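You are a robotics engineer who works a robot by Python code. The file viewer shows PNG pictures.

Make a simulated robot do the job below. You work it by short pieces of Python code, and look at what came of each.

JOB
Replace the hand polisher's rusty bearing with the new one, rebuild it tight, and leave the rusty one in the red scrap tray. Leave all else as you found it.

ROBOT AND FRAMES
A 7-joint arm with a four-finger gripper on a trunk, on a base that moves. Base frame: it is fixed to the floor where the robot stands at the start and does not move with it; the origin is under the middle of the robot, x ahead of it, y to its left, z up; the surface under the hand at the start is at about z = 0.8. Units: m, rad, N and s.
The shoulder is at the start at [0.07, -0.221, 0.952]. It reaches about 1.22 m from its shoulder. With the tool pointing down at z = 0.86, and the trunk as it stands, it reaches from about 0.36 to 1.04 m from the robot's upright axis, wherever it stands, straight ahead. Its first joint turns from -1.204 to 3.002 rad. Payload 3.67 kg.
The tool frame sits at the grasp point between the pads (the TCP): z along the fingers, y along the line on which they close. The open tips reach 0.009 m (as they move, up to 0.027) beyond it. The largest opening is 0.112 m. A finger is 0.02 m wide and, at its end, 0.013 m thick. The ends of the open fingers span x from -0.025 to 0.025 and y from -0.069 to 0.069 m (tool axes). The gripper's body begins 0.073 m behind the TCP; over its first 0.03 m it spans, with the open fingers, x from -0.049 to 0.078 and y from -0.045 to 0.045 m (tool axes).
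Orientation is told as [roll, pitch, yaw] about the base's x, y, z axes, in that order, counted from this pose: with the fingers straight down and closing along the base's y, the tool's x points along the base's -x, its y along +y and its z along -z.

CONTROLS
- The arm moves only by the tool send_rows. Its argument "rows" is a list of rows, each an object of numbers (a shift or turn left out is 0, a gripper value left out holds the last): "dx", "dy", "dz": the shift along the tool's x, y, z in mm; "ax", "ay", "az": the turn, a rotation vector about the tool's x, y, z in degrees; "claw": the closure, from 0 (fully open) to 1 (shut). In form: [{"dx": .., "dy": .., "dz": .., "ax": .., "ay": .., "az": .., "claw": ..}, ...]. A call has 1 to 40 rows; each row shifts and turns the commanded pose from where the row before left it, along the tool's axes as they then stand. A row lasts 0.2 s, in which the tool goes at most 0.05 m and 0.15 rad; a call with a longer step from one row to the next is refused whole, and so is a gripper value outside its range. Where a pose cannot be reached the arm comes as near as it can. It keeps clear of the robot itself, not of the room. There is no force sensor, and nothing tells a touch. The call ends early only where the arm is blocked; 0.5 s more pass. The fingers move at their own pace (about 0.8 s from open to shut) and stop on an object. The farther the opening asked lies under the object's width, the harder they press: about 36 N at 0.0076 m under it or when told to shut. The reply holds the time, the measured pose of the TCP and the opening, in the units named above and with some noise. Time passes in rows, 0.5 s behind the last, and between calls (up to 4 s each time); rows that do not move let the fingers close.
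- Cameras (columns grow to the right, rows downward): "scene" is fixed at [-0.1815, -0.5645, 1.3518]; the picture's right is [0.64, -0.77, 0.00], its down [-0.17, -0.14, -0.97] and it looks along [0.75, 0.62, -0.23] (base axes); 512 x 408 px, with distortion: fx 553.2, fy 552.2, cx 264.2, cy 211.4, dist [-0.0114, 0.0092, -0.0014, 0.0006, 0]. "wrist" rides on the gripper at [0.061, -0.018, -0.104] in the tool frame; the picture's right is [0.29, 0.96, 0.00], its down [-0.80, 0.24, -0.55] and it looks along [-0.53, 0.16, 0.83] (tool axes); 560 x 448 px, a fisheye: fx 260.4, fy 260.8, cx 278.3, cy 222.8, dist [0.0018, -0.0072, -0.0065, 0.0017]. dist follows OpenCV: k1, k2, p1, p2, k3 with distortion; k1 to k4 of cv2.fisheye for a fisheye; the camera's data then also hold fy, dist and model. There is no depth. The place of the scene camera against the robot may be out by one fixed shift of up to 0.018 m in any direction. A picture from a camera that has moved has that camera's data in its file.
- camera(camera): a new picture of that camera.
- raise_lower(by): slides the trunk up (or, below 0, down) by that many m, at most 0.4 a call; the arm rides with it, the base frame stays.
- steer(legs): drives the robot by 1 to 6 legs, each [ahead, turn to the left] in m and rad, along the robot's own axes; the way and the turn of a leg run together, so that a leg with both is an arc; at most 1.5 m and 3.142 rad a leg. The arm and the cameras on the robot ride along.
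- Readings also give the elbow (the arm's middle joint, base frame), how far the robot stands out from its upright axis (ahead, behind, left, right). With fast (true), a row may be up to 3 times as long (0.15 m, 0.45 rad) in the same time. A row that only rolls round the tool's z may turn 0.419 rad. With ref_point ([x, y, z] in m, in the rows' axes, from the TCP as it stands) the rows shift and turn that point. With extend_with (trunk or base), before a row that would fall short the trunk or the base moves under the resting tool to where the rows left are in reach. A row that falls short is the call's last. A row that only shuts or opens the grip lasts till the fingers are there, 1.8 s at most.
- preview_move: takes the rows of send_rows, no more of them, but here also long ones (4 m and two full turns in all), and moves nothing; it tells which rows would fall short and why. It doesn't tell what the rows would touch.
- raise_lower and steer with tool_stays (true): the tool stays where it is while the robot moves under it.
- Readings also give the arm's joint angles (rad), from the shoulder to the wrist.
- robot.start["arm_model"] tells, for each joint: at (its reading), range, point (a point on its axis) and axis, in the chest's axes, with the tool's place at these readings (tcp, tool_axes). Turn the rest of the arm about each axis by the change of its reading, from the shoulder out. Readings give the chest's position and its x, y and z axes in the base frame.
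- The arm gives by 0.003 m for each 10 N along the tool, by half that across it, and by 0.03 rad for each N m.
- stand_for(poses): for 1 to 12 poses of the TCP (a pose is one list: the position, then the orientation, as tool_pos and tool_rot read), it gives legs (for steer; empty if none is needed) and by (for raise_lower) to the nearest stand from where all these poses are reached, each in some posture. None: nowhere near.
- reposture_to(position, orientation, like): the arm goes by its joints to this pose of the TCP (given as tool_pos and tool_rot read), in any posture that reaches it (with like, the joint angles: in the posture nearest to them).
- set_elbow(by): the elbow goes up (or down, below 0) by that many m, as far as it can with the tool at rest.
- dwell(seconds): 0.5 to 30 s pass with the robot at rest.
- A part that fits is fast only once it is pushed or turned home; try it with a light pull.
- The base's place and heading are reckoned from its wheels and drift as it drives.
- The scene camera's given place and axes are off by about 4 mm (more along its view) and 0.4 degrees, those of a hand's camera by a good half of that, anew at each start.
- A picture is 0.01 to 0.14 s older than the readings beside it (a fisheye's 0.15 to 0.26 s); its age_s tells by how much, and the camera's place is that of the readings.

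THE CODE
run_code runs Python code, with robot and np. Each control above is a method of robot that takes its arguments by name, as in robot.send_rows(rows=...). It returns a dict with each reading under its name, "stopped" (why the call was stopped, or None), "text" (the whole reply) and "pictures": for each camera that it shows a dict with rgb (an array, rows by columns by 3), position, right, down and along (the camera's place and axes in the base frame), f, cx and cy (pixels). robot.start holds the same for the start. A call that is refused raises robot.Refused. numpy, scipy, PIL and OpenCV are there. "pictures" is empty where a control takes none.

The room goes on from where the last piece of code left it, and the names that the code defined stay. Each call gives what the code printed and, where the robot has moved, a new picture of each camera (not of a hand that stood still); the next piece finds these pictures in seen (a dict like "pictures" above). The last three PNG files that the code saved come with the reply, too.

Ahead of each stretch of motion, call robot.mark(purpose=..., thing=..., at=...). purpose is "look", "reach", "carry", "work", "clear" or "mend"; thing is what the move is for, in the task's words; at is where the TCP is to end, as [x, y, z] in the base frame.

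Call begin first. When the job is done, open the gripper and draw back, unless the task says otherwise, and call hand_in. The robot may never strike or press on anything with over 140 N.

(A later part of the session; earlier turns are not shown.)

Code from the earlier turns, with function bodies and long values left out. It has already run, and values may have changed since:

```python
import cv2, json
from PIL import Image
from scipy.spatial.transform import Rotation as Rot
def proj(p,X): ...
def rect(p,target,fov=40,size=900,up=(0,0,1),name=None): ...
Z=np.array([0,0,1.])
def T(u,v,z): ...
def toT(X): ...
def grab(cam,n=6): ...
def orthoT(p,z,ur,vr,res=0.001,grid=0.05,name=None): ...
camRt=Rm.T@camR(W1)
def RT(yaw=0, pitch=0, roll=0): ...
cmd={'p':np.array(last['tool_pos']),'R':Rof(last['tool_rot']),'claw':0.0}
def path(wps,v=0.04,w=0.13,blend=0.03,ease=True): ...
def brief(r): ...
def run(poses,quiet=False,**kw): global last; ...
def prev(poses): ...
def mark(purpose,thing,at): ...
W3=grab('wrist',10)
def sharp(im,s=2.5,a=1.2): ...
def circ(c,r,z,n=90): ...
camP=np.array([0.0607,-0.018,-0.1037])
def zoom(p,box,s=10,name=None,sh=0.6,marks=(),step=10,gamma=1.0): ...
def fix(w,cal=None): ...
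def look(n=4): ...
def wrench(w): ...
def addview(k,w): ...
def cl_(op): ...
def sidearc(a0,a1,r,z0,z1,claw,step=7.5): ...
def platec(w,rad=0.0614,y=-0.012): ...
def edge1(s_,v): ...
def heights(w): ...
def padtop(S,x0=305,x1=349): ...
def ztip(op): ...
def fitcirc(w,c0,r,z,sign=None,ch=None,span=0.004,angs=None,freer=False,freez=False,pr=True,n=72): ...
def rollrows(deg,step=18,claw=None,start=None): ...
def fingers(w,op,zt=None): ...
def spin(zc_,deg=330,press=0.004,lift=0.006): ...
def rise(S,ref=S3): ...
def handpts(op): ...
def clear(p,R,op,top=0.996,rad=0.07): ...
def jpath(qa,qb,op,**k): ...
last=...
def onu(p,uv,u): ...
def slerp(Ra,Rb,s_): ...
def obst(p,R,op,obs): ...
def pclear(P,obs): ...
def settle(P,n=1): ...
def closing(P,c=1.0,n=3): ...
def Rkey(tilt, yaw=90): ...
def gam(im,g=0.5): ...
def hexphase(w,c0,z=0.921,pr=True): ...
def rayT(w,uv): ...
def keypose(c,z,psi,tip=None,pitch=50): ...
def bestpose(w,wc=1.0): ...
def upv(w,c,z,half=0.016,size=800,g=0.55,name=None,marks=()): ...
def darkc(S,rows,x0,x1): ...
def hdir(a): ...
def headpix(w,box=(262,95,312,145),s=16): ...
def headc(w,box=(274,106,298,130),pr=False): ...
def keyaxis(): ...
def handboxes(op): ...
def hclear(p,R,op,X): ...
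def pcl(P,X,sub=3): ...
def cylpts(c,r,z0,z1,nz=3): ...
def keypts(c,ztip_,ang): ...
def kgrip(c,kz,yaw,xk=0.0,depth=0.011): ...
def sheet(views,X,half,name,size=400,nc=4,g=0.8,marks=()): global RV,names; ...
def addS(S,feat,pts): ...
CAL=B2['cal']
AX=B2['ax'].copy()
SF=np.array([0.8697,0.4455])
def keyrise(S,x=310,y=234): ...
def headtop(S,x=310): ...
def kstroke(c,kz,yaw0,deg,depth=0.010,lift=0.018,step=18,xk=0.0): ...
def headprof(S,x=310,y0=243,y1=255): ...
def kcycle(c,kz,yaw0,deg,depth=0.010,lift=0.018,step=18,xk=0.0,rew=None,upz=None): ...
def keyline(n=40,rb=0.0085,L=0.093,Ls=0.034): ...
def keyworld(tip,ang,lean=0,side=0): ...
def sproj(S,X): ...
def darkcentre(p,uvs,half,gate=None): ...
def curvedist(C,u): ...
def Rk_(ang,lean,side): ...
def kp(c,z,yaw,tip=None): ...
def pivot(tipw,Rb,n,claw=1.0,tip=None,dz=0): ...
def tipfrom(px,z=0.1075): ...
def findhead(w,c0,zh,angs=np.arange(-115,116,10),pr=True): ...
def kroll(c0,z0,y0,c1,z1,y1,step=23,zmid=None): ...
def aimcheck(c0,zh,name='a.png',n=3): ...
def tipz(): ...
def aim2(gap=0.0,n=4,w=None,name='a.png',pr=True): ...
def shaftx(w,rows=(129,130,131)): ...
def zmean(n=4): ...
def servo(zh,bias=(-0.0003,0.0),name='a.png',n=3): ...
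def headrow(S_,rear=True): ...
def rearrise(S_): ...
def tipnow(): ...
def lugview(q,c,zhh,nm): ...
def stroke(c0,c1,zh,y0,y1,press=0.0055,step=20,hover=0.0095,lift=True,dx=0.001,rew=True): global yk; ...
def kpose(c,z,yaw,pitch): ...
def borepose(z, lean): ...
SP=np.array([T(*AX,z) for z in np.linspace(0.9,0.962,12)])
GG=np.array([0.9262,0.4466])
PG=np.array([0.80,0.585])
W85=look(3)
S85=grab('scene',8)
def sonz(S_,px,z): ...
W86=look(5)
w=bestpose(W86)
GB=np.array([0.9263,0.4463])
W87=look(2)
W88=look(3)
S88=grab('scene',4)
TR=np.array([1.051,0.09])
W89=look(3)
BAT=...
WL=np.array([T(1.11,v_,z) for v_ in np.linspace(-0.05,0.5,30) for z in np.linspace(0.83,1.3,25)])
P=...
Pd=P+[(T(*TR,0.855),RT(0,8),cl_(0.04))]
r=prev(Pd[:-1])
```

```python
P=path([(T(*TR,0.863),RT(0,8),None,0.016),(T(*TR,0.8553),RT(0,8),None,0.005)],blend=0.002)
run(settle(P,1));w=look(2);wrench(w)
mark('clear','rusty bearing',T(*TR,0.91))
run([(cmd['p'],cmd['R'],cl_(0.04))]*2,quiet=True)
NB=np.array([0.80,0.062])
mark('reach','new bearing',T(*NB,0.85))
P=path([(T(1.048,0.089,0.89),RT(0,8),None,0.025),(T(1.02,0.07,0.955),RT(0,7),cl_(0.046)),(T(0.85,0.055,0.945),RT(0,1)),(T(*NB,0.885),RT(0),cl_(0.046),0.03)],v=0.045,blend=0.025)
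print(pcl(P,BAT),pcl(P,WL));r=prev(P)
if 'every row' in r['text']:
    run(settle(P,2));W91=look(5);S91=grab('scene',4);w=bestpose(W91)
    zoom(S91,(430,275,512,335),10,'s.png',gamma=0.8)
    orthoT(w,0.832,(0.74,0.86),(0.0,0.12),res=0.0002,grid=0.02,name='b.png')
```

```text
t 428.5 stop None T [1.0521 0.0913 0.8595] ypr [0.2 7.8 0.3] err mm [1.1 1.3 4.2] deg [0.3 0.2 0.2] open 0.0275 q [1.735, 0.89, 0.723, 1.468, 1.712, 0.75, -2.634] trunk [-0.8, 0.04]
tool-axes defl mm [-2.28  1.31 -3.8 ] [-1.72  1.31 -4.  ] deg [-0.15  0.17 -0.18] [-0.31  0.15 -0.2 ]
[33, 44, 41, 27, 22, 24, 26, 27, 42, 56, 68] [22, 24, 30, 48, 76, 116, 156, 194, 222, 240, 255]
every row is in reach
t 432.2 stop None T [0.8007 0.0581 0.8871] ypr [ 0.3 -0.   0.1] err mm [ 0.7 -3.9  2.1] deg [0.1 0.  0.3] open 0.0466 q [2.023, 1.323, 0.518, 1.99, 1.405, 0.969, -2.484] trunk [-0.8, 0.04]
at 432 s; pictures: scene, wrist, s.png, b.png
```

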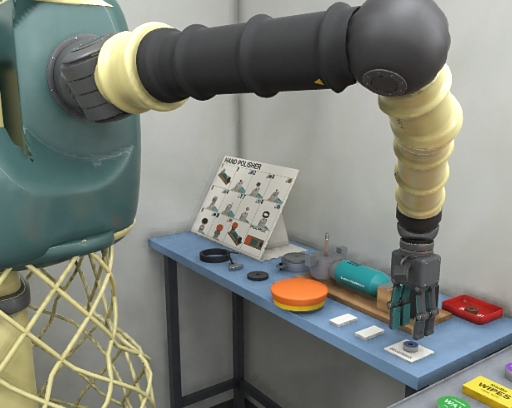

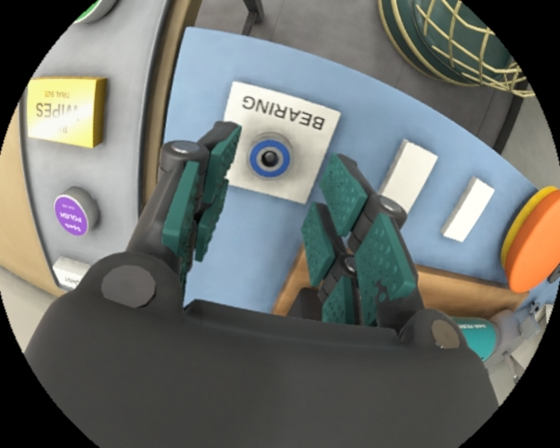

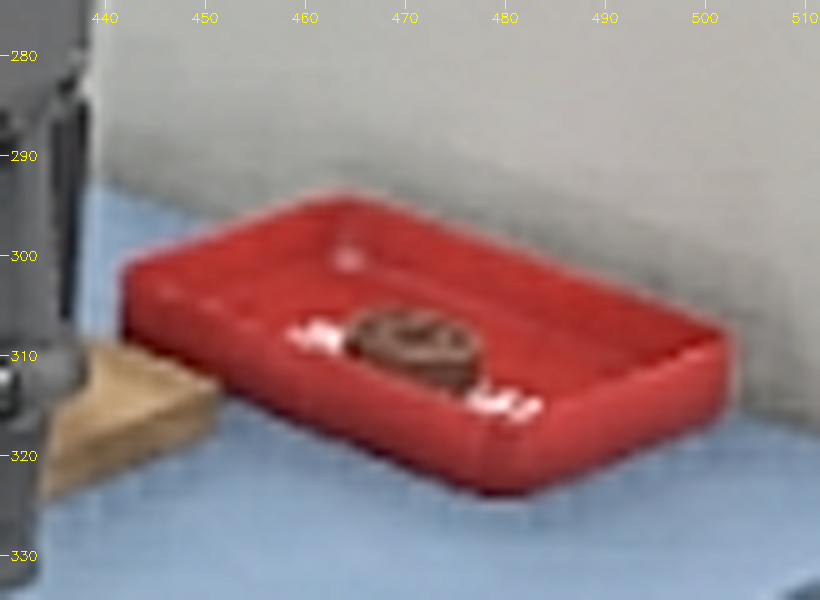

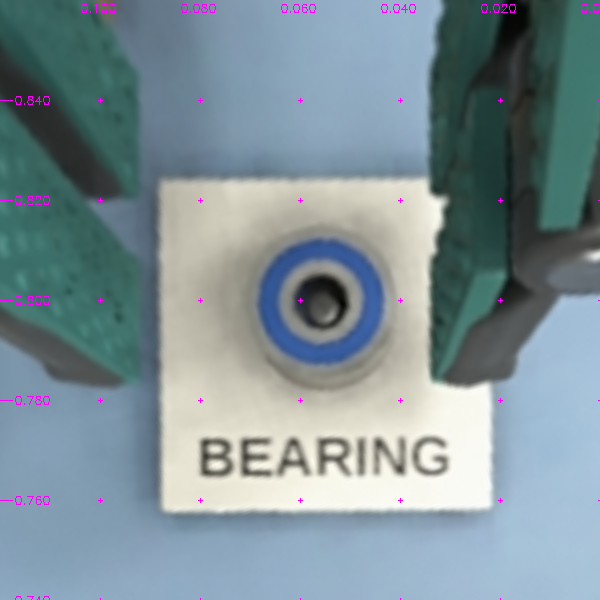

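```python
w=fix(W91) if False else W91
for q in (W91,bestpose(W91,0)):
    b=fitcirc(q,(0.7997,0.0555),0.0125,0.8315,span=0.002,freer=True,ch=(-1,0,1),sign=-1)
b0=fitcirc(bestpose(W86,0),AX,0.0125,0.906,span=0.0015,freer=True,ch=(1,0,-1),sign=1,angs=np.r_[50:311:5])
zoom(W91,(240,125,300,185),13,'a.png',gamma=0.6);print(toT(W91['tp']),toT(np.array(last['tool_pos'])))
```

```text
centre [0.8015 0.0544] r 0.0126 z 0.8315 mad 0.02 72
centre [0.8006 0.0546] r 0.0126 z 0.8315 mad 0.03 72
centre [0.9287 0.445 ] r 0.0133 z 0.906 mad 0.36 33
[0.8023 0.0579 0.8876] [0.8007 0.0581 0.8871]
at 432 s; pictures: a.png
```

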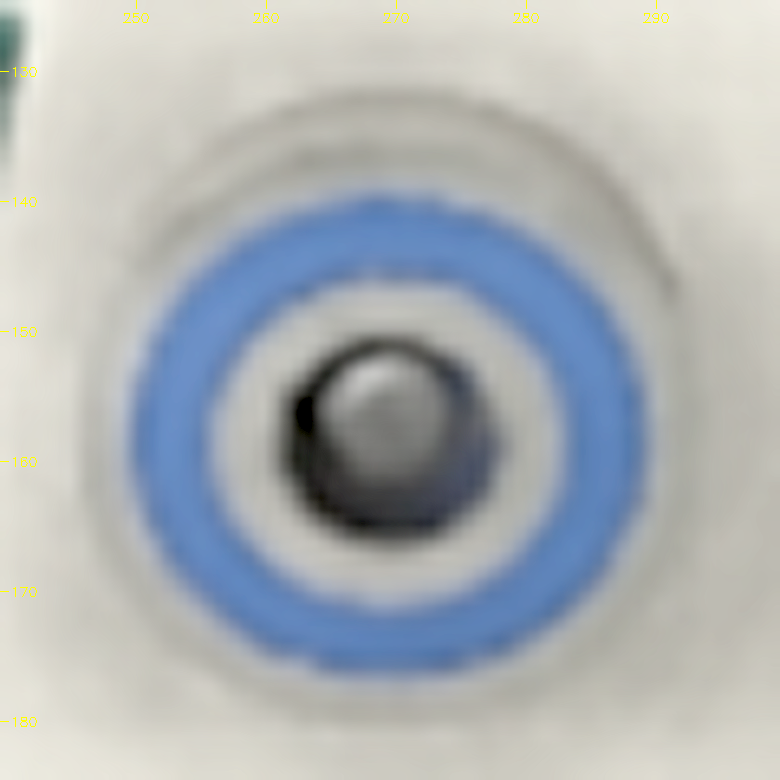

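```python
NB=np.array([0.8003,0.0565])
P=path([(T(*NB,0.86),RT(0),cl_(0.043),0.016),(T(*NB,0.8485),RT(0),None,0.007)],blend=0.002)
run(settle(P,1));w=look(2);wrench(w)
b=fitcirc(bestpose(w,0),(0.8006,0.0546),0.0125,0.8315,span=0.002,freer=True,ch=(-1,0,1),sign=-1);tp=toT(bestpose(w,0)['tp']);d=b['c']-tp[:2];print(d,tp)
zoom(w,(215,110,335,260),5,'a.png',gamma=0.7);
```

```text
t 433.5 stop None T [0.8018 0.0549 0.8511] ypr [ 0.3 -0.   0.2] err mm [ 1.5 -1.6  2.6] deg [0.2 0.  0.3] open 0.0434 q [1.95, 1.276, 0.506, 1.946, 1.395, 0.881, -2.471] trunk [-0.8, 0.04]
tool-axes defl mm [-1.48 -1.79 -2.58] [-1.47 -1.56 -2.6 ] deg [ 0.07  0.1  -0.45] [-0.17  0.   -0.26]
centre [0.8003 0.0558] r 0.0125 z 0.8315 mad 0.03 72
[-0.0015  0.001 ] [0.8018 0.0548 0.8511]
at 434 s; pictures: scene, wrist, a.png
```

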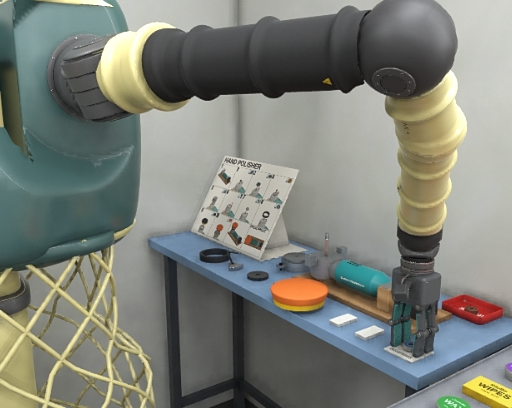

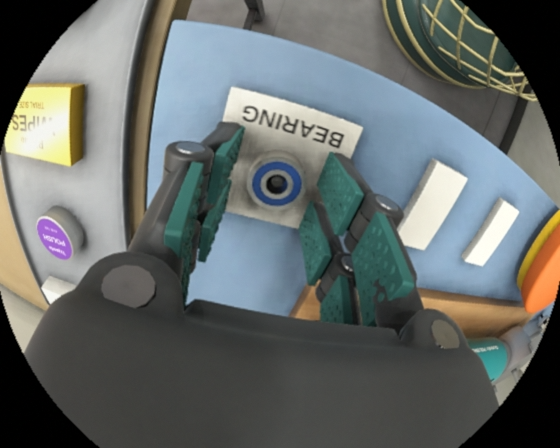

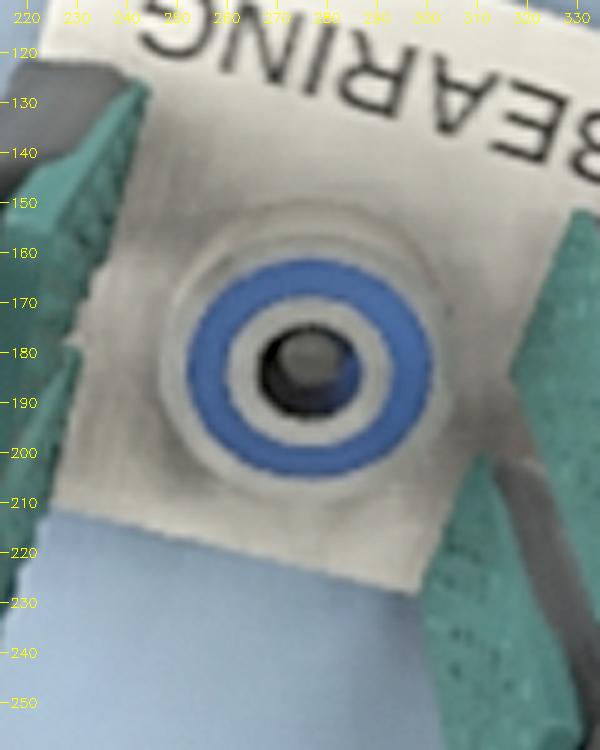

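```python
p=cmd['p']+T(-0.001,0.0008,0)
run([(p,RT(0),cl_(0.038)),(p,RT(0),1.0),(p,RT(0),1.0),(p,RT(0),1.0)]);W92=look(2)
mark('carry','new bearing',T(*GB,0.925))
q=toT(p)
P=path([(T(q[0],q[1],0.875),RT(0),None,0.015),(T(0.815,0.10,0.95),RT(0)),(T(0.915,0.40,1.005),RT(0)),(T(0.9263,0.4455,1.003),RT(0),None,0.02),(T(*GB,0.995),RT(0),None,0.008)],v=0.047,blend=0.02)
print(pcl(P,BAT));r=prev(P)
if 'every row' in r['text']:
    run(settle(P,2));W93=look(5)
    zoom(W93,(225,45,345,235),5,'a.png',gamma=0.7)
```

```text
t 434.6 stop None T [0.8001 0.0547 0.8504] ypr [ 0.3 -0.   0.2] err mm [ 0.8 -2.6  1.9] deg [0.2 0.  0.3] open 0.0277 q [1.95, 1.278, 0.504, 1.948, 1.393, 0.881, -2.47] trunk [-0.8, 0.04]
[57, 60, 70, 62, 43, 36, 37, 44, 52, 60, 68, 73, 76, 79, 77]
every row is in reach
t 438.5 stop None T [0.9273 0.4473 0.9966] ypr [ 0.2 -0.1  0.1] err mm [1.  1.  1.6] deg [0.1 0.1 0.2] open 0.0277 q [1.909, 0.595, 0.857, 1.944, 1.672, 0.997, -1.925] trunk [-0.8, 0.04]
at 438 s; pictures: scene, wrist, a.png
```

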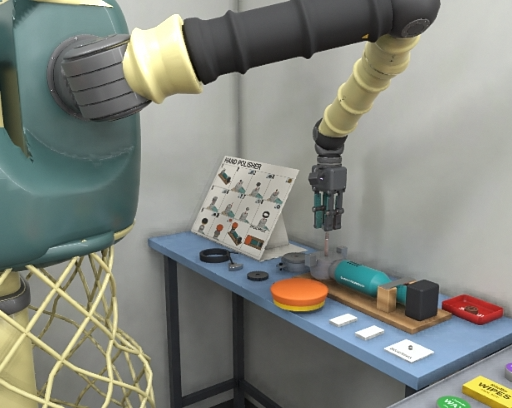

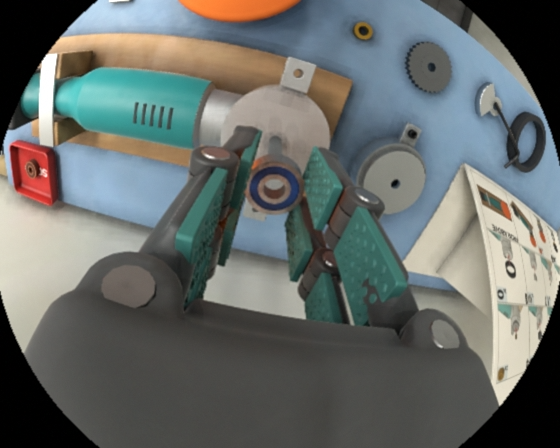

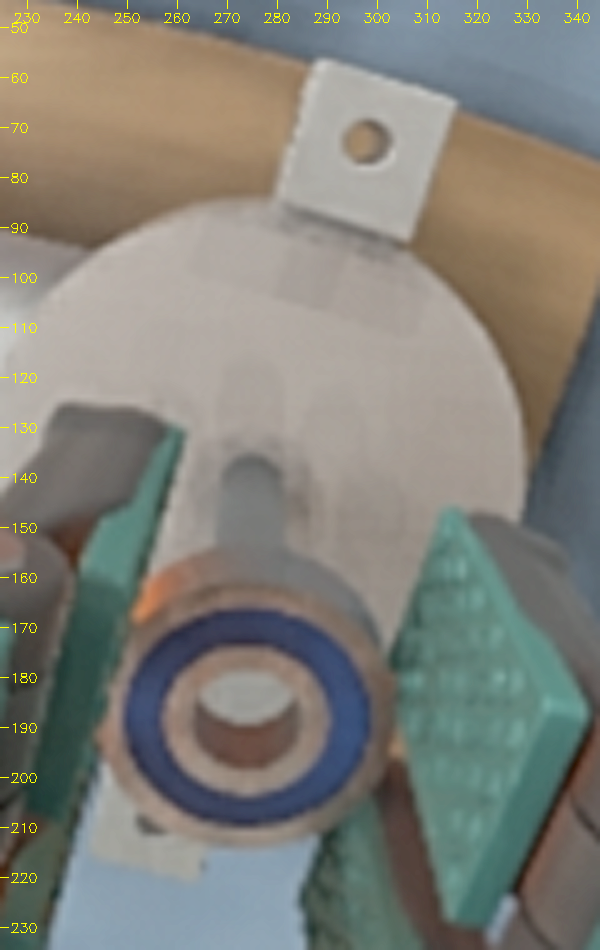

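```python
def holeoff(w,pr=False):
    """spindle axis minus TCP (u,v), from the front screw hole; pose noise cancels"""
    w=dict(w);R=Rot.from_matrix([w['tR'],RT(0.2,-0.2,0.15)]).mean().as_matrix();p=w['tp']
    w['position']=p+R@(camP+CAL['dp']);M=R@Rot.from_rotvec(CAL['dr']).as_matrix()@camRt;w['right'],w['down'],w['along']=M.T
    b=fitcirc(w,SF+[0,0.0007],0.0031,0.909,span=0.0024,sign=1,pr=pr,freer=True);t=toT(p)
    b=fitcirc(w,b['c'],0.0031,0.909,span=0.0012,sign=1,pr=pr,freer=True)
    return b['c']+[0.057,0]-t[:2]
for nm in ('W75','W76','W77','W78','W79','W81','W82','W83','W84','W86','W87','W88','W89','W93'):
    q=globals()[nm];o=holeoff(q);print(nm,np.round(o*1000,2),'tcp',toT(q['tp']),'axis',np.round(toT(q['tp'])[:2]+o,4))
def incirc(w,r,zt,**kw):
    """centre of a held round part in the tool frame"""
    q=dict(w);p=T(0.9,0.4,1.0);R=RT(0);q['position']=p+R@(camP+CAL['dp']);M=R@Rot.from_rotvec(CAL['dr']).as_matrix()@camRt;q['right'],q['down'],q['along']=M.T
    b=fitcirc(q,(0.9,0.4),r,1.0-zt,pr=False,**kw);return np.round((b['c']-[0.9,0.4])*1000,2),round(1.0-b['z'],4),round(b['r'],4)
print('new',incirc(W93,0.0125,0.0195,span=0.002,ch=(-1,0,1),sign=-1,freez=True),incirc(W93,0.0125,0.0195,span=0.002,ch=(-1,0,1),sign=-1,freer=True))
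print('old',incirc(W89,0.0125,0.0225,span=0.0015,ch=(1,0,0),sign=1,freez=True),incirc(W88,0.0125,0.0225,span=0.0015,ch=(1,0,0),sign=1,freer=True))
```

```text
W75 [-1.11  0.23] tcp [0.9268 0.4472 0.9769] axis [0.9257 0.4474]
W76 [-0.41 -0.89] tcp [0.9266 0.4459 0.944 ] axis [0.9262 0.4451]
W77 [-0.55 -0.8 ] tcp [0.9272 0.4456 0.9449] axis [0.9266 0.4448]
W78 [-0.53 -0.56] tcp [0.9274 0.4464 0.9564] axis [0.9268 0.4458]
W79 [-0.25 -0.62] tcp [0.9279 0.4452 0.9964] axis [0.9277 0.4446]
W81 [-1.03  0.73] tcp [0.9271 0.4443 0.9606] axis [0.9261 0.4451]
W82 [-0.56  0.21] tcp [0.9281 0.445  0.9354] axis [0.9275 0.4452]
W83 [-0.39  0.24] tcp [0.9267 0.4445 0.9463] axis [0.9263 0.4448]
W84 [-0.36 -1.46] tcp [0.9269 0.4463 0.9978] axis [0.9265 0.4449]
W86 [-0.4  -0.61] tcp [0.9275 0.4482 0.954 ] axis [0.9271 0.4476]
W87 [-1.15 -1.1 ] tcp [0.9272 0.4455 0.9286] axis [0.9261 0.4444]
W88 [-0.19 -0.54] tcp [0.9268 0.4455 0.9402] axis [0.9266 0.4449]
W89 [0.19 0.55] tcp [0.9268 0.4454 1.0001] axis [0.927 0.446]
W93 [-0.57 -0.55] tcp [0.9275 0.4465 0.9964] axis [0.9269 0.4459]
new (array([0.8 , 0.29]), np.float64(0.0182), 0.0125) (array([1.42, 0.46]), 0.0195, np.float64(0.0126))
old (array([-0.55,  0.01]), np.float64(0.0211), 0.0125) (array([0.14, 0.16]), 0.0225, np.float64(0.0127))
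at 438 s; pictures: none, as the robot has not moved
```

```python
def state(tag='',n=2):
    w=look(n);p=(w['tp']+np.array(last['tool_pos']))/2;e=toT(p-cmd['p'])*1000
    print(tag,'tcp',toT(p),'err',np.round(e,1),'hole',np.round(holeoff(w)*1000,2));return w,e
c=GB+[-0.0011,-0.0002]
run([(T(*c,z),RT(0),1.0) for z in (0.992,0.9885,0.9875,0.9875)],quiet=True);w,e=state('above')
c=c+np.clip(holeoff(w)-[0.0005,-0.0004],-0.0012,0.0012)*0.8
run([(T(*c,z),RT(0),1.0) for z in (0.987,0.984,0.981,0.978,0.978)],quiet=True);W94,e=state('in?')
zoom(W94,(225,125,325,235),7,'a.png',gamma=0.7);print(c)
```

```text
above tcp [0.9261 0.4463 0.9906] err [0.9 0.2 3.1] hole [1.51 0.29]
in? tcp [0.9253 0.4452 0.9807] err [-0.7 -1.5  2.7] hole [-0.31  0.25]
[0.926  0.4467]
at 441 s; pictures: scene, wrist, a.png
```

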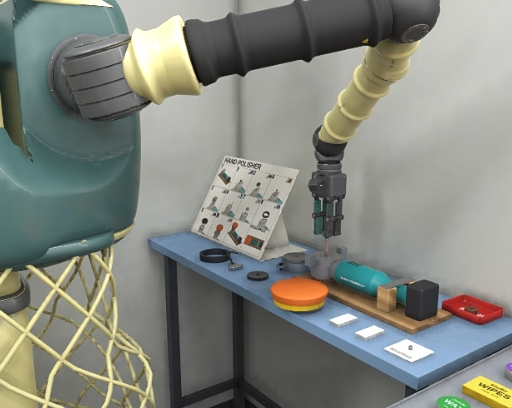

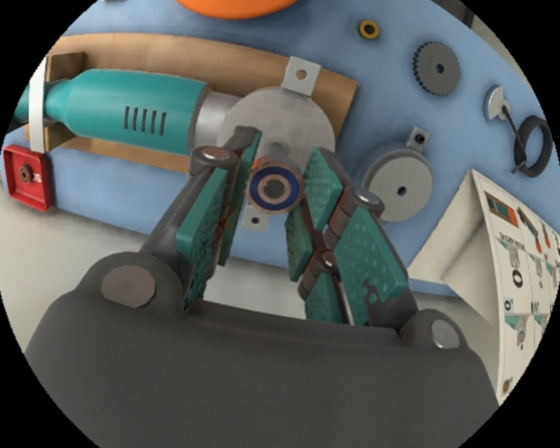

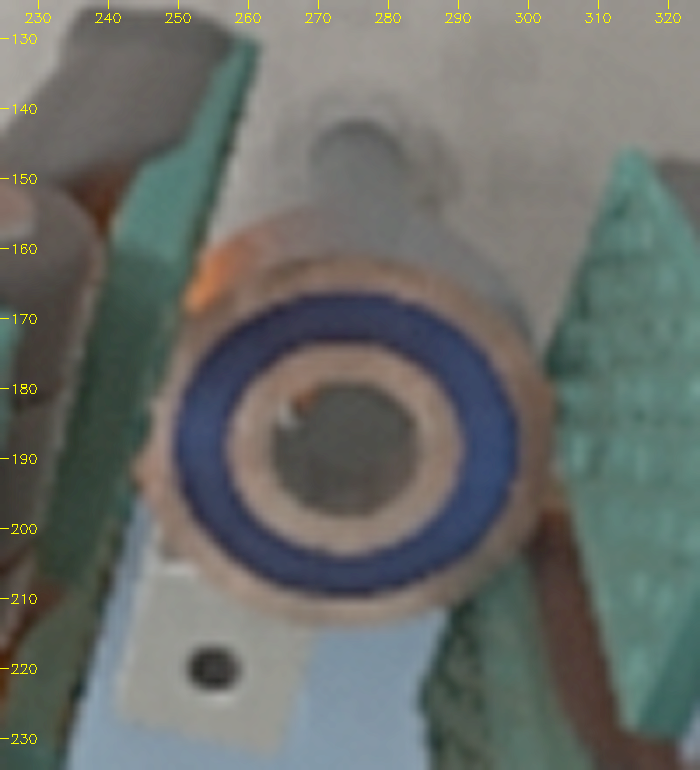

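```python
def tipgauge(w):
    """height of the TCP from the spindle tip's and the rear hole's pixels: returns TCP z"""
    q=dict(w);R=Rot.from_matrix([w['tR'],RT(0.2,-0.2,0.15)]).mean().as_matrix();p=w['tp']
    q['position']=p+R@(camP+CAL['dp']);M=R@Rot.from_rotvec(CAL['dr']).as_matrix()@camRt;q['right'],q['down'],q['along']=M.T
    f=fitcirc(q,SF+[0,0.0007],0.0031,0.909,span=0.0024,sign=1,pr=False,freer=True)
    b=fitcirc(q,f['c']+[0.114,0],0.0031,0.909,span=0.003,sign=1,pr=False,freer=True);b=fitcirc(q,b['c'],0.0031,0.909,span=0.0015,sign=1,pr=False,freer=True)
    f=fitcirc(q,f['c'],0.0031,0.909,span=0.0012,sign=1,pr=False,freer=True)
    h=toT(q['position'])[2]-0.909;return round(toT(p)[2]+h*(0.114/np.linalg.norm(b['c']-f['c'])-1),4)
print([(nm,tipgauge(globals()[nm]),toT(globals()[nm]['tp'])[2].round(4)) for nm in('W76','W82','W83','W86','W87','W88','W94')])
c=np.array([0.9261,0.4463])
mark('work','new bearing',T(*c,0.925))
run(settle(path([(T(*c,0.928),RT(0),None,0.014),(T(*c,0.9225),RT(0),None,0.004)],blend=0.001),1),quiet=True);W95,e=state('touch');print(tipgauge(W95))
run(settle(path([(T(*c,0.9145),RT(0))],v=0.004),1),quiet=True);W96,e=state('pressed');print(tipgauge(W96),incirc(W96,0.0125,0.019,span=0.002,ch=(-1,0,1),sign=-1,freer=True,angs=np.r_[40:321:5]),incirc(W94,0.0125,0.019,span=0.002,ch=(-1,0,1),sign=-1,freer=True,angs=np.r_[40:321:5]))
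S96=grab('scene',4)
Image.fromarray(np.hstack([zoom(q,(225,130,325,275),4,gamma=0.7) for q in (W87,W95,W96)])).save('a.png');zoom(S96,(305,225,350,268),13,'s.png',gamma=0.8);
```

```text
[('W76', np.float64(0.9447), np.float64(0.944)), ('W82', np.float64(0.9336), np.float64(0.9354)), ('W83', np.float64(0.9439), np.float64(0.9463)), ('W86', np.float64(0.951), np.float64(0.954)), ('W87', np.float64(0.9267), np.float64(0.9286)), ('W88', np.float64(0.9372), np.float64(0.9402)), ('W94', np.float64(0.98), np.float64(0.9806))]
touch tcp [0.9266 0.4449 0.9243] err [ 0.5 -1.4  1.8] hole [ 0.04 -0.4 ]
0.9241
pressed tcp [0.9259 0.4454 0.9231] err [-0.2 -0.9  8.6] hole [ 0.05 -0.18]
0.9216 (array([1.19, 0.43]), 0.019, np.float64(0.0126)) (array([1.19, 0.4 ]), 0.019, np.float64(0.0126))
at 443 s; pictures: scene, wrist, a.png, s.png
```

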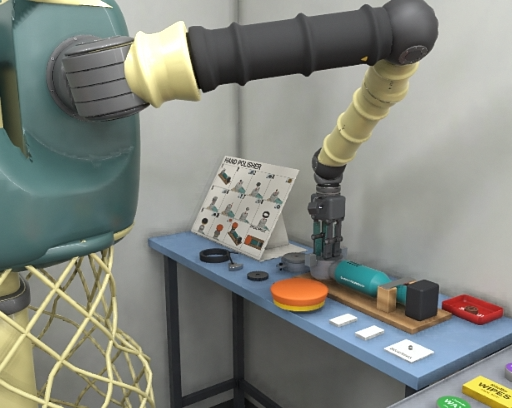

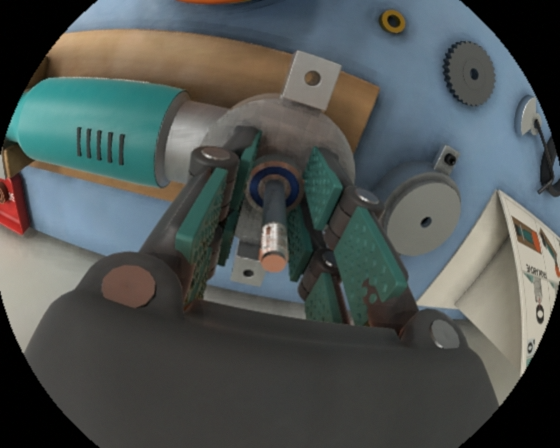

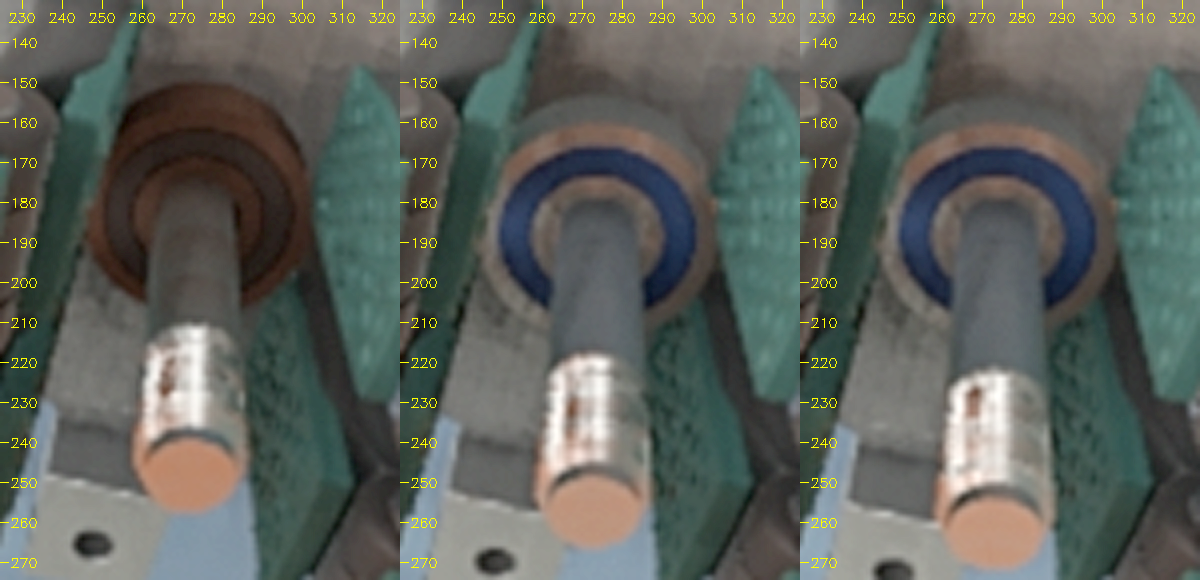

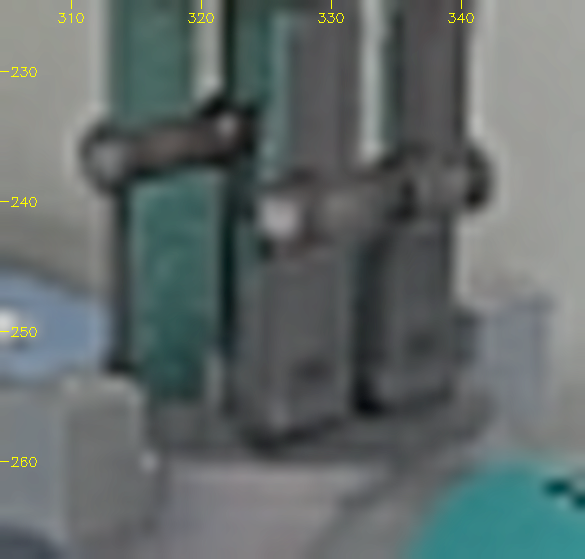

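```python
def tipy(w,x0=268,x1=280):
    g=w['rgb'][200:290,x0:x1].astype(float);v=(g[...,0]-g[...,2]).mean(1);i=np.argmax(cv2.GaussianBlur(v.reshape(-1,1),(0,0),2).ravel());h=(v[i]+v[min(i+14,88)])/2
    j=i
    while v[j+1]>h: j+=1
    return round(200+j+(v[j]-h)/(v[j]-v[j+1]),2)
print(tipy(W87),tipy(W95),tipy(W96))
for z in (0.9205,0.9225,0.9240):
    run([(T(*c,z),RT(0),1.0)]*2,quiet=True);w,e=state('pull %.4f'%z);print(tipgauge(w),tipy(w))
    if tipy(w)<tipy(W96)-3: break
```

```text
257.09 266.01 271.47
pull 0.9205 tcp [0.9262 0.4454 0.9224] err [ 0.1 -0.9  1.9] hole [ 0.05 -0.33]
0.9216 271.35
pull 0.9225 tcp [0.9266 0.4461 0.9245] err [ 0.5 -0.2  2. ] hole [-0.23 -0.01]
0.9221 269.57
pull 0.9240 tcp [0.9261 0.4453 0.9268] err [ 0.  -1.   2.8] hole [-0.3  -0.79]
0.9244 264.03
at 445 s; pictures: scene, wrist
```

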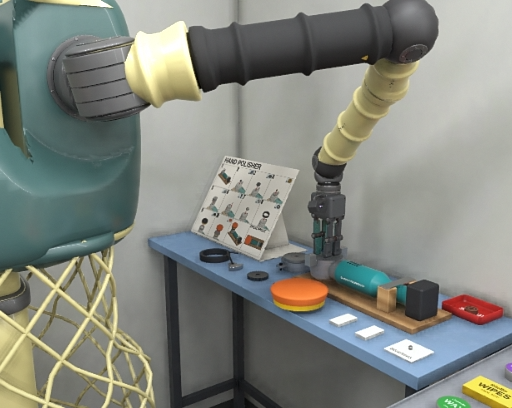

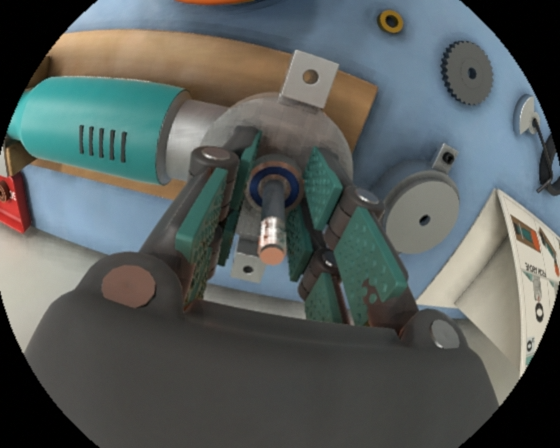

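```python
def sealc(w,ch,sign): return incirc(w,0.0125,0.02,span=0.0025,ch=ch,sign=sign,freer=True,angs=np.r_[40:321:5])
mark('work','new bearing: press it home',T(*c,0.927))
o_=cl_(0.036)
run([(T(*c,0.9205),RT(0),1.0),(T(*c,0.9205),RT(0),o_),(T(*c,0.923),RT(0),o_),(T(*c,0.9248),RT(0),o_),(T(*c,0.9248),RT(0),1.0),(T(*c,0.9248),RT(0),1.0),(T(*c,0.9248),RT(0),1.0)],quiet=True)
W97,e=state('regripped');print(tipgauge(W97),tipy(W97),sealc(W97,(-1,0,1),-1),'old',tipy(W87),sealc(W87,(1,0,0),1))
run(settle(path([(T(*c,0.912),RT(0))],v=0.005),1),quiet=True);W98,e=state('pressed');print(tipgauge(W98),tipy(W98),sealc(W98,(-1,0,1),-1))
Image.fromarray(np.hstack([zoom(q,(225,130,325,275),4,gamma=0.7) for q in (W87,W97,W98)])).save('a.png')
```

```text
regripped tcp [0.9266 0.4456 0.9271] err [ 0.5 -0.7  2.3] hole [0.03 0.12]
0.9256 263.2 (array([ 0.07, -0.03]), 0.02, np.float64(0.0122)) old 257.09 (array([-1.06, -0.11]), 0.02, np.float64(0.0124))
pressed tcp [0.9258 0.4455 0.9235] err [-0.3 -0.8 11.5] hole [-0.01 -0.09]
0.9231 268.6 (array([1.3 , 0.25]), 0.02, np.float64(0.0126))
at 448 s; pictures: scene, wrist, a.png
```

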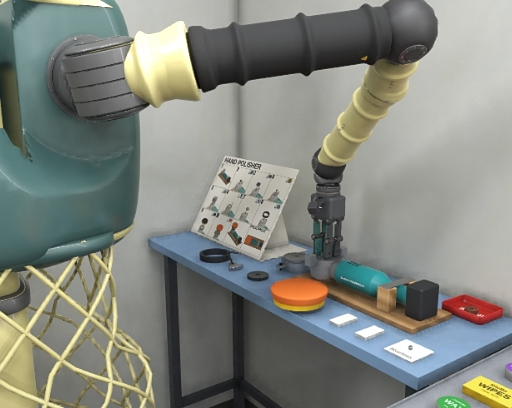

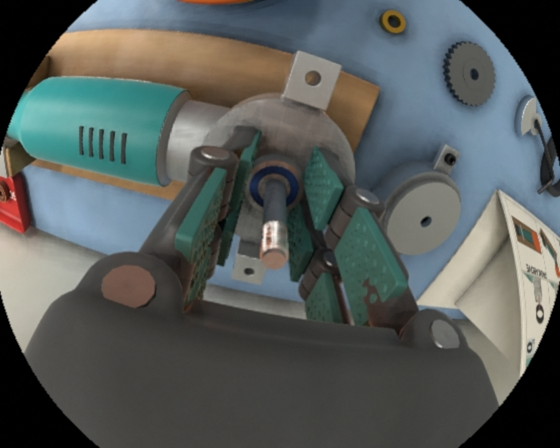

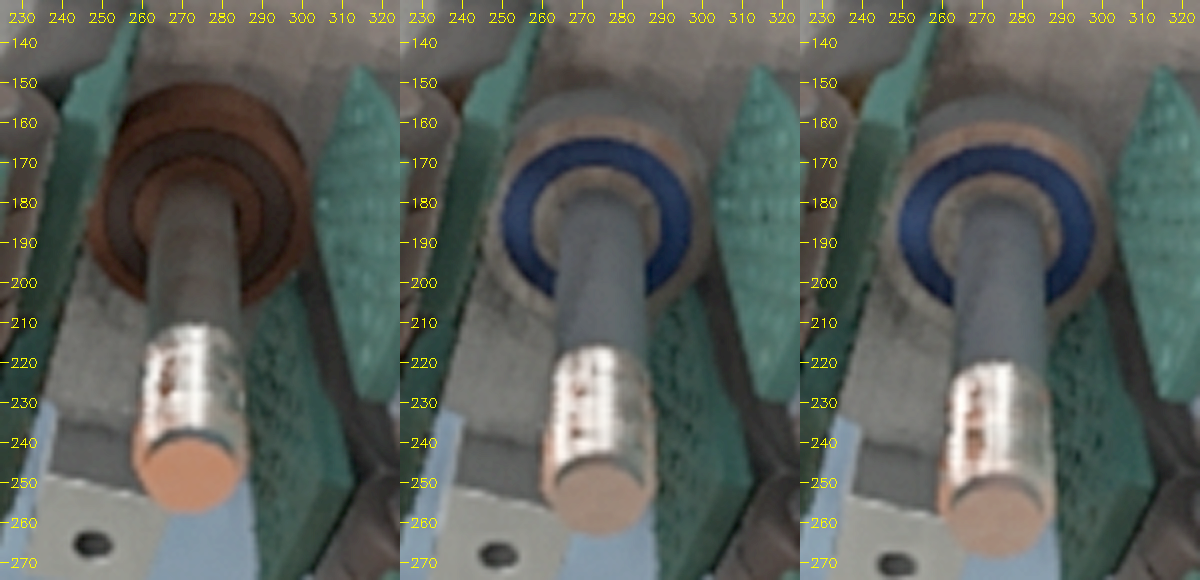

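```python
run([(T(*c,0.917),RT(0),1.0),(T(*c,0.9212),RT(0),1.0)],quiet=True);w,e=state('unloaded');print(tipgauge(w),tipy(w),sealc(w,(-1,0,1),-1))
run([(T(*c,0.9245),RT(0),1.0)]*2,quiet=True);w,e=state('pull');print(tipgauge(w),tipy(w),sealc(w,(-1,0,1),-1))
# the card once more, for hints on the fits
best=[]
for nm in ('W1','W2','W3','W4','W5','W6','W35','W40','W66','W67','W74','W80','W85'):
    q=globals()[nm];X=T(0.93,0.86,0.955);u=proj(q,X);best.append((nm,np.round(u),round(float(np.linalg.norm(X-q['position'])),2)))
print(best)
```

```text
unloaded tcp [0.9252 0.4458 0.9232] err [-0.9 -0.5  2. ] hole [-0.08 -0.01]
0.9221 270.27 (array([1.77, 0.4 ]), 0.02, np.float64(0.0126))
pull tcp [0.9249 0.4461 0.9264] err [-1.2 -0.2  1.9] hole [ 0.37 -0.25]
0.9232 268.35 (array([1.75, 0.41]), 0.02, np.float64(0.0126))
[('W1', array([543., 237.]), 0.63), ('W2', array([498., 236.]), 0.51), ('W3', array([286.,  91.]), 0.32), ('W4', array([315.,  17.]), 0.72), ('W5', array([ 358., -126.]), 0.46), ('W6', array([ 378., -142.]), 0.41), ('W35', array([304., 494.]), 0.21), ('W40', array([421., 456.]), 0.27), ('W66', array([172., 391.]), 0.25), ('W67', array([161., 435.]), 0.21), ('W74', array([583., 342.]), 0.29), ('W80', array([514., 410.]), 0.42), ('W85', array([487., 426.]), 0.35)]
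at 450 s; pictures: scene, wrist
```

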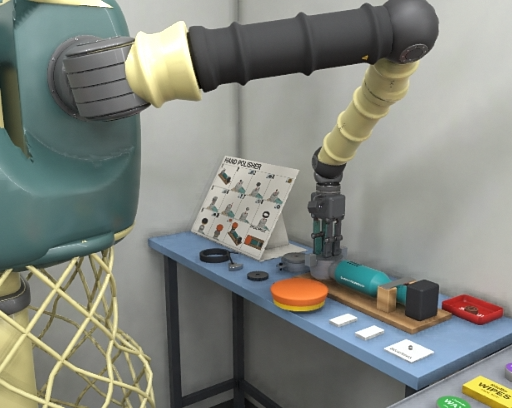

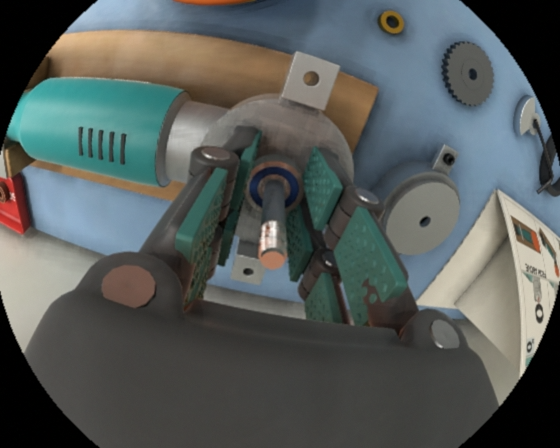

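```python
q=fix(W3);r_=rect(q,T(0.93,0.86,0.955),70,1200,up=Z);Image.fromarray(gam(sharp(r_['rgb'],4,0.8),0.9)).save('a.png')
```

```text
at 450 s; pictures: a.png
```

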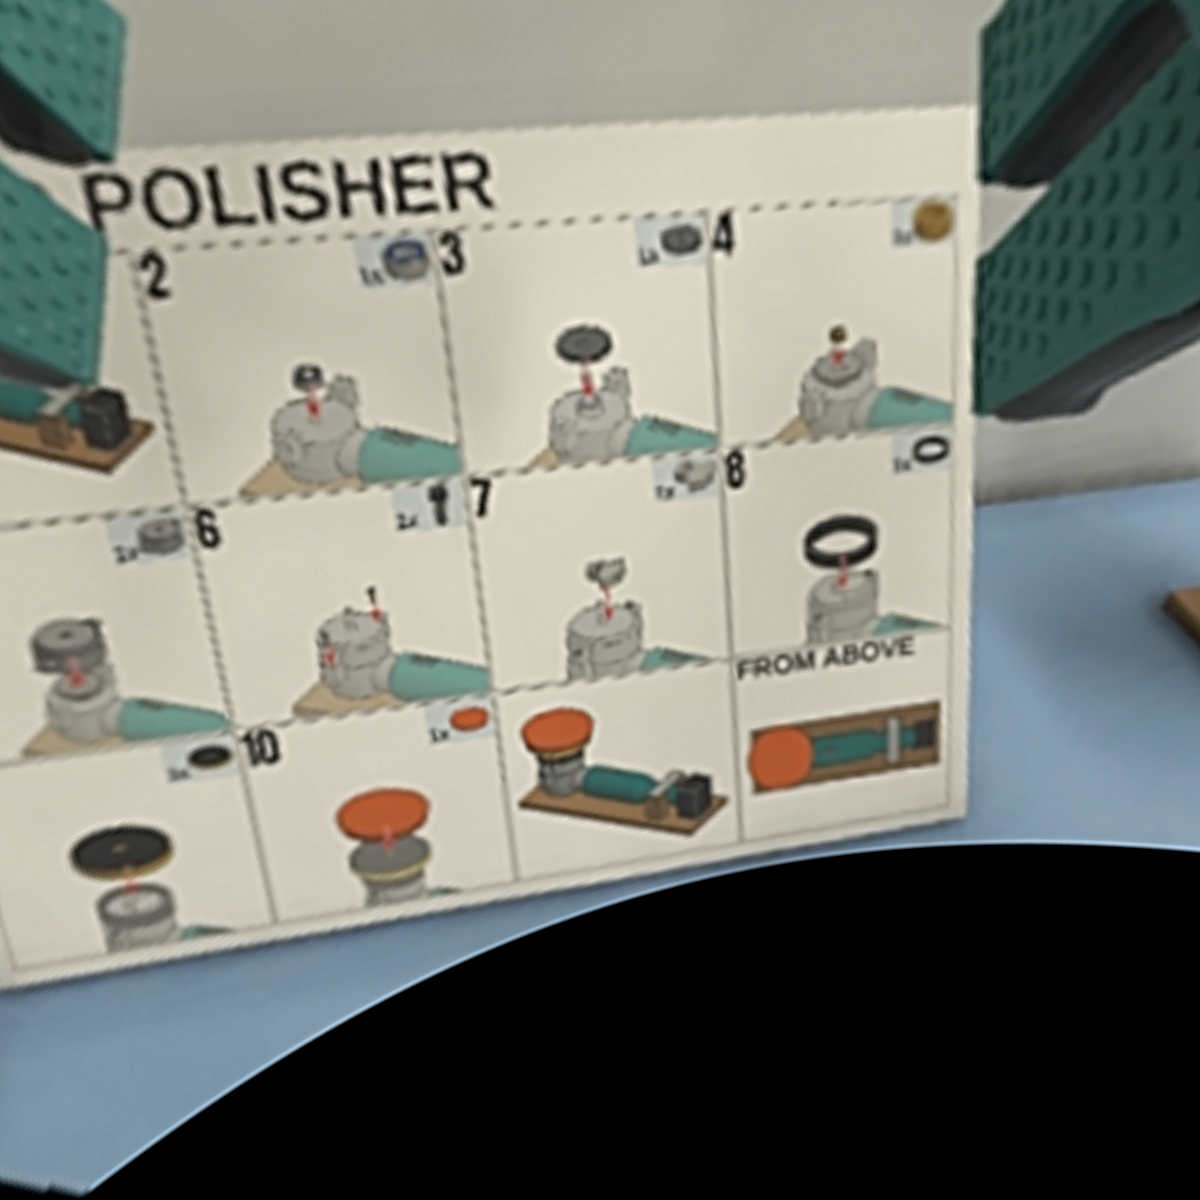

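```python
run([(T(*c,0.920),RT(0),1.0),(T(*c,0.9165),RT(0),1.0),(T(*c,0.9165),RT(0),1.0)],quiet=True)
mark('clear','new bearing',T(*c,0.95))
run([(T(*c,0.9195),RT(0),1.0),(T(*c,0.9205),RT(0),cl_(0.044)),(T(*c,0.922),RT(0),cl_(0.044))]+settle(path([(T(*c,0.95),RT(0),cl_(0.044))],v=0.02)[1:],2),quiet=True)
W99=look(6);S99=grab('scene',10);brief(last)
def rel(w,ch,sign):
    q=dict(w);f=fitcirc(q,SF+[0,0.0007],0.0031,0.909,span=0.0024,sign=1,pr=False,freer=True);f=fitcirc(q,f['c'],0.0031,0.909,span=0.0012,sign=1,pr=False,freer=True)
    b=fitcirc(q,f['c']+[0.114,0],0.0031,0.909,span=0.003,sign=1,pr=False,freer=True);b=fitcirc(q,b['c'],0.0031,0.909,span=0.0015,sign=1,pr=False,freer=True)
    m=(f['c']+b['c'])/2;s=fitcirc(q,m,0.0125,0.906,span=0.0016,sign=sign,ch=ch,pr=False,freer=True,angs=np.r_[40:321:5])
    return np.round((s['c']-m)*1000,2),round(s['r']*1000,2),round(np.linalg.norm(b['c']-f['c']),4)
print('old',rel(W86,(1,0,0),1),rel(W87,(1,0,0),1));print('new',rel(W99,(1,0,0),1),rel(W97,(1,0,0),1),rel(W98,(1,0,0),1))
Image.fromarray(np.hstack([zoom(q,(240,125,310,230),8,gamma=0.7) for q in (W86,W99)])).save('a.png')
Image.fromarray(np.hstack([zoom(q,(314,240,340,264),22,gamma=0.8) for q in (S85,S99)])).save('s.png')
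```

```text
t 451.9 stop None T [0.9252 0.4453 0.9517] ypr [ 0.2 -0.1  0.1] err mm [-0.9 -1.   1.7] deg [0.1 0.1 0.2] open 0.0438 q [1.852, 0.576, 0.834, 1.92, 1.616, 0.951, -1.904] trunk [-0.8, 0.04]
old (array([0.05, 0.2 ]), np.float64(12.67), np.float64(0.1163)) (array([0.29, 0.83]), np.float64(12.65), np.float64(0.1158))
new (array([-0.61,  0.27]), np.float64(12.46), np.float64(0.1155)) (array([-0.08, -0.46]), np.float64(12.53), np.float64(0.1162)) (array([-0.03, -0.4 ]), np.float64(12.38), np.float64(0.1145))
at 452 s; pictures: scene, wrist, a.png, s.png
```

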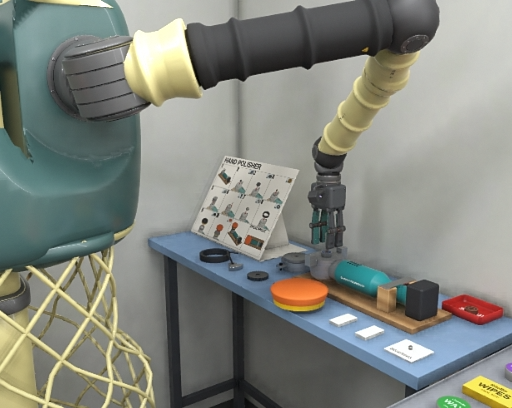

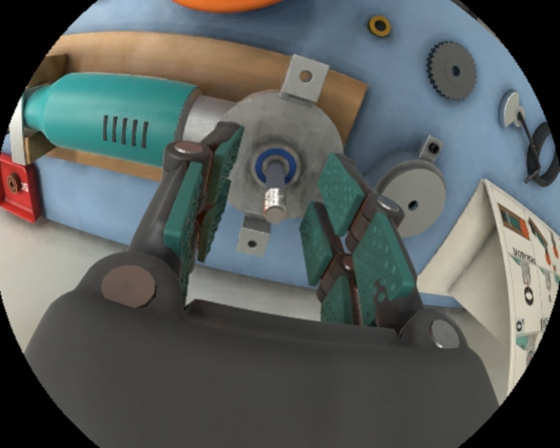

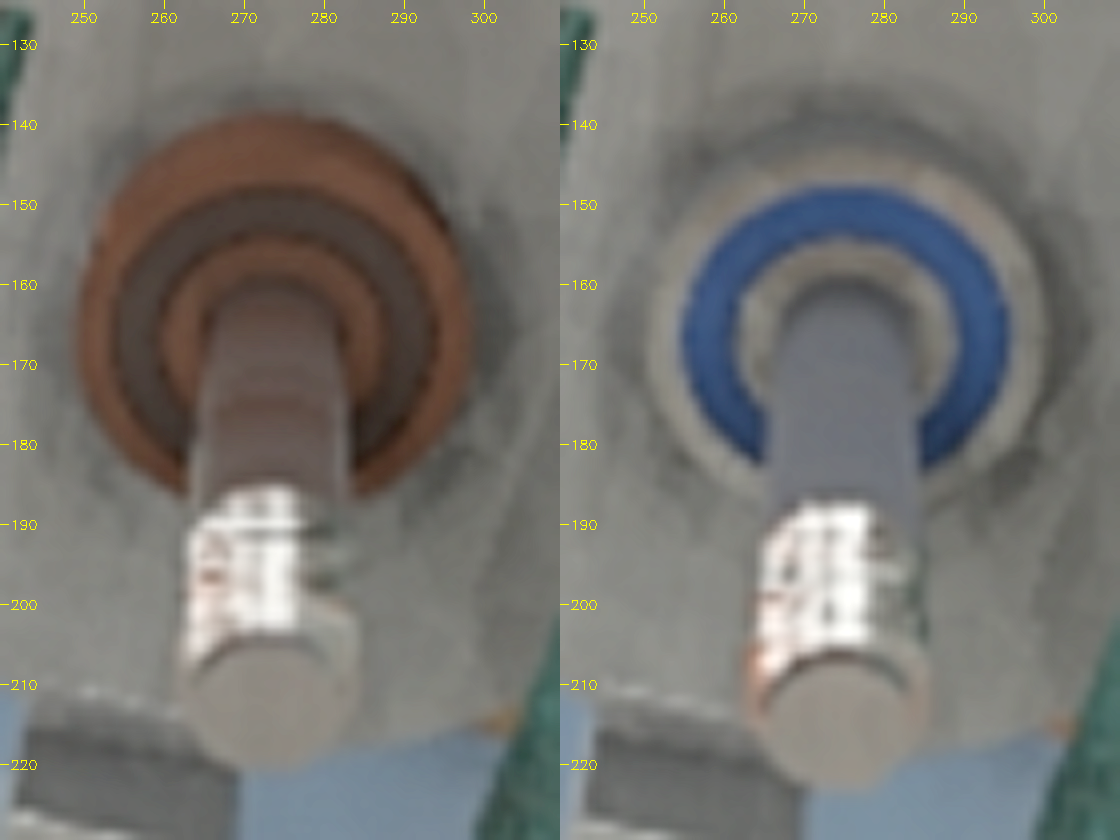

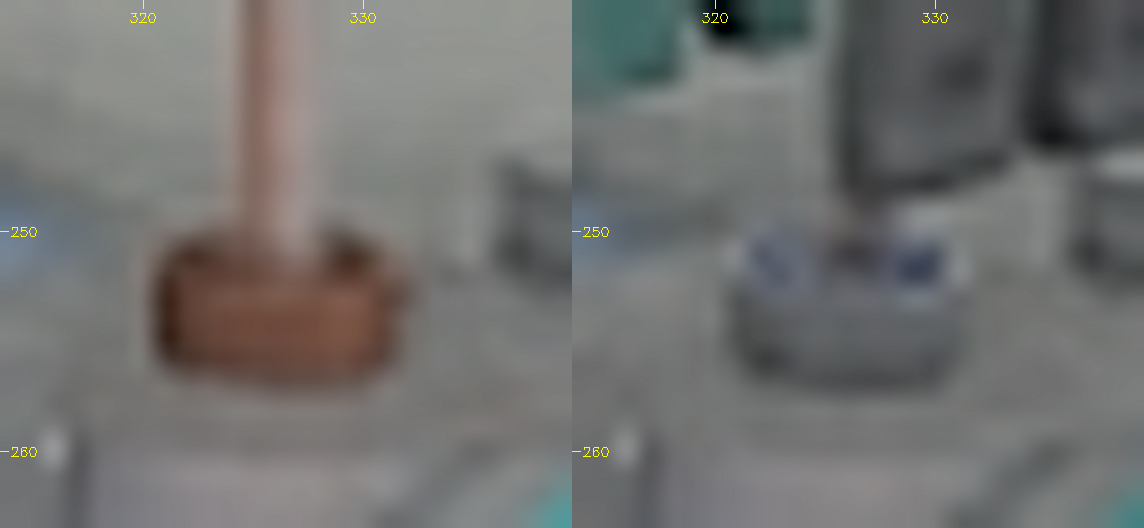

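```python
mark('reach','gear',T(*PG,0.848))
P=path([(T(*c,0.998),RT(0),cl_(0.055),0.035),(T(0.815,0.57,0.955),RT(0),cl_(0.076)),(T(*PG,0.90),RT(0)),(T(*PG,0.873),RT(0),None,0.025)],v=0.045,blend=0.012)
print(pcl(P,SP))
run(settle(P,2));w=bestpose(look(3),0)
b=fitcirc(w,PG,0.0052,0.8315,span=0.003,sign=1,freer=True);print(b['c']-toT(w['tp'])[:2],incirc(W85,0.0052,0.018,span=0.002,sign=1,freer=True))
zoom(w,(195,90,355,250),5,'a.png',gamma=0.7,marks=proj(w,circ(b['c'],b['r'],0.8315,12)));
```

```text
[22, 23, 4, 13, 48, 81, 110, 119, 122]
t 454.4 stop None T [0.7998 0.5852 0.8744] ypr [ 0.2 -0.3  0.1] err mm [-0.2  0.2  1.4] deg [0.1 0.3 0.2] open 0.0763 q [1.717, 0.316, 0.843, 2.03, 1.382, 0.899, -1.417] trunk [-0.8, 0.04]
centre [0.801  0.5839] r 0.0053 z 0.8315 mad 0.06 72
[ 0.0009 -0.001 ] (array([-0.1 ,  0.02]), 0.018, np.float64(0.0053))
at 454 s; pictures: scene, wrist, a.png
```

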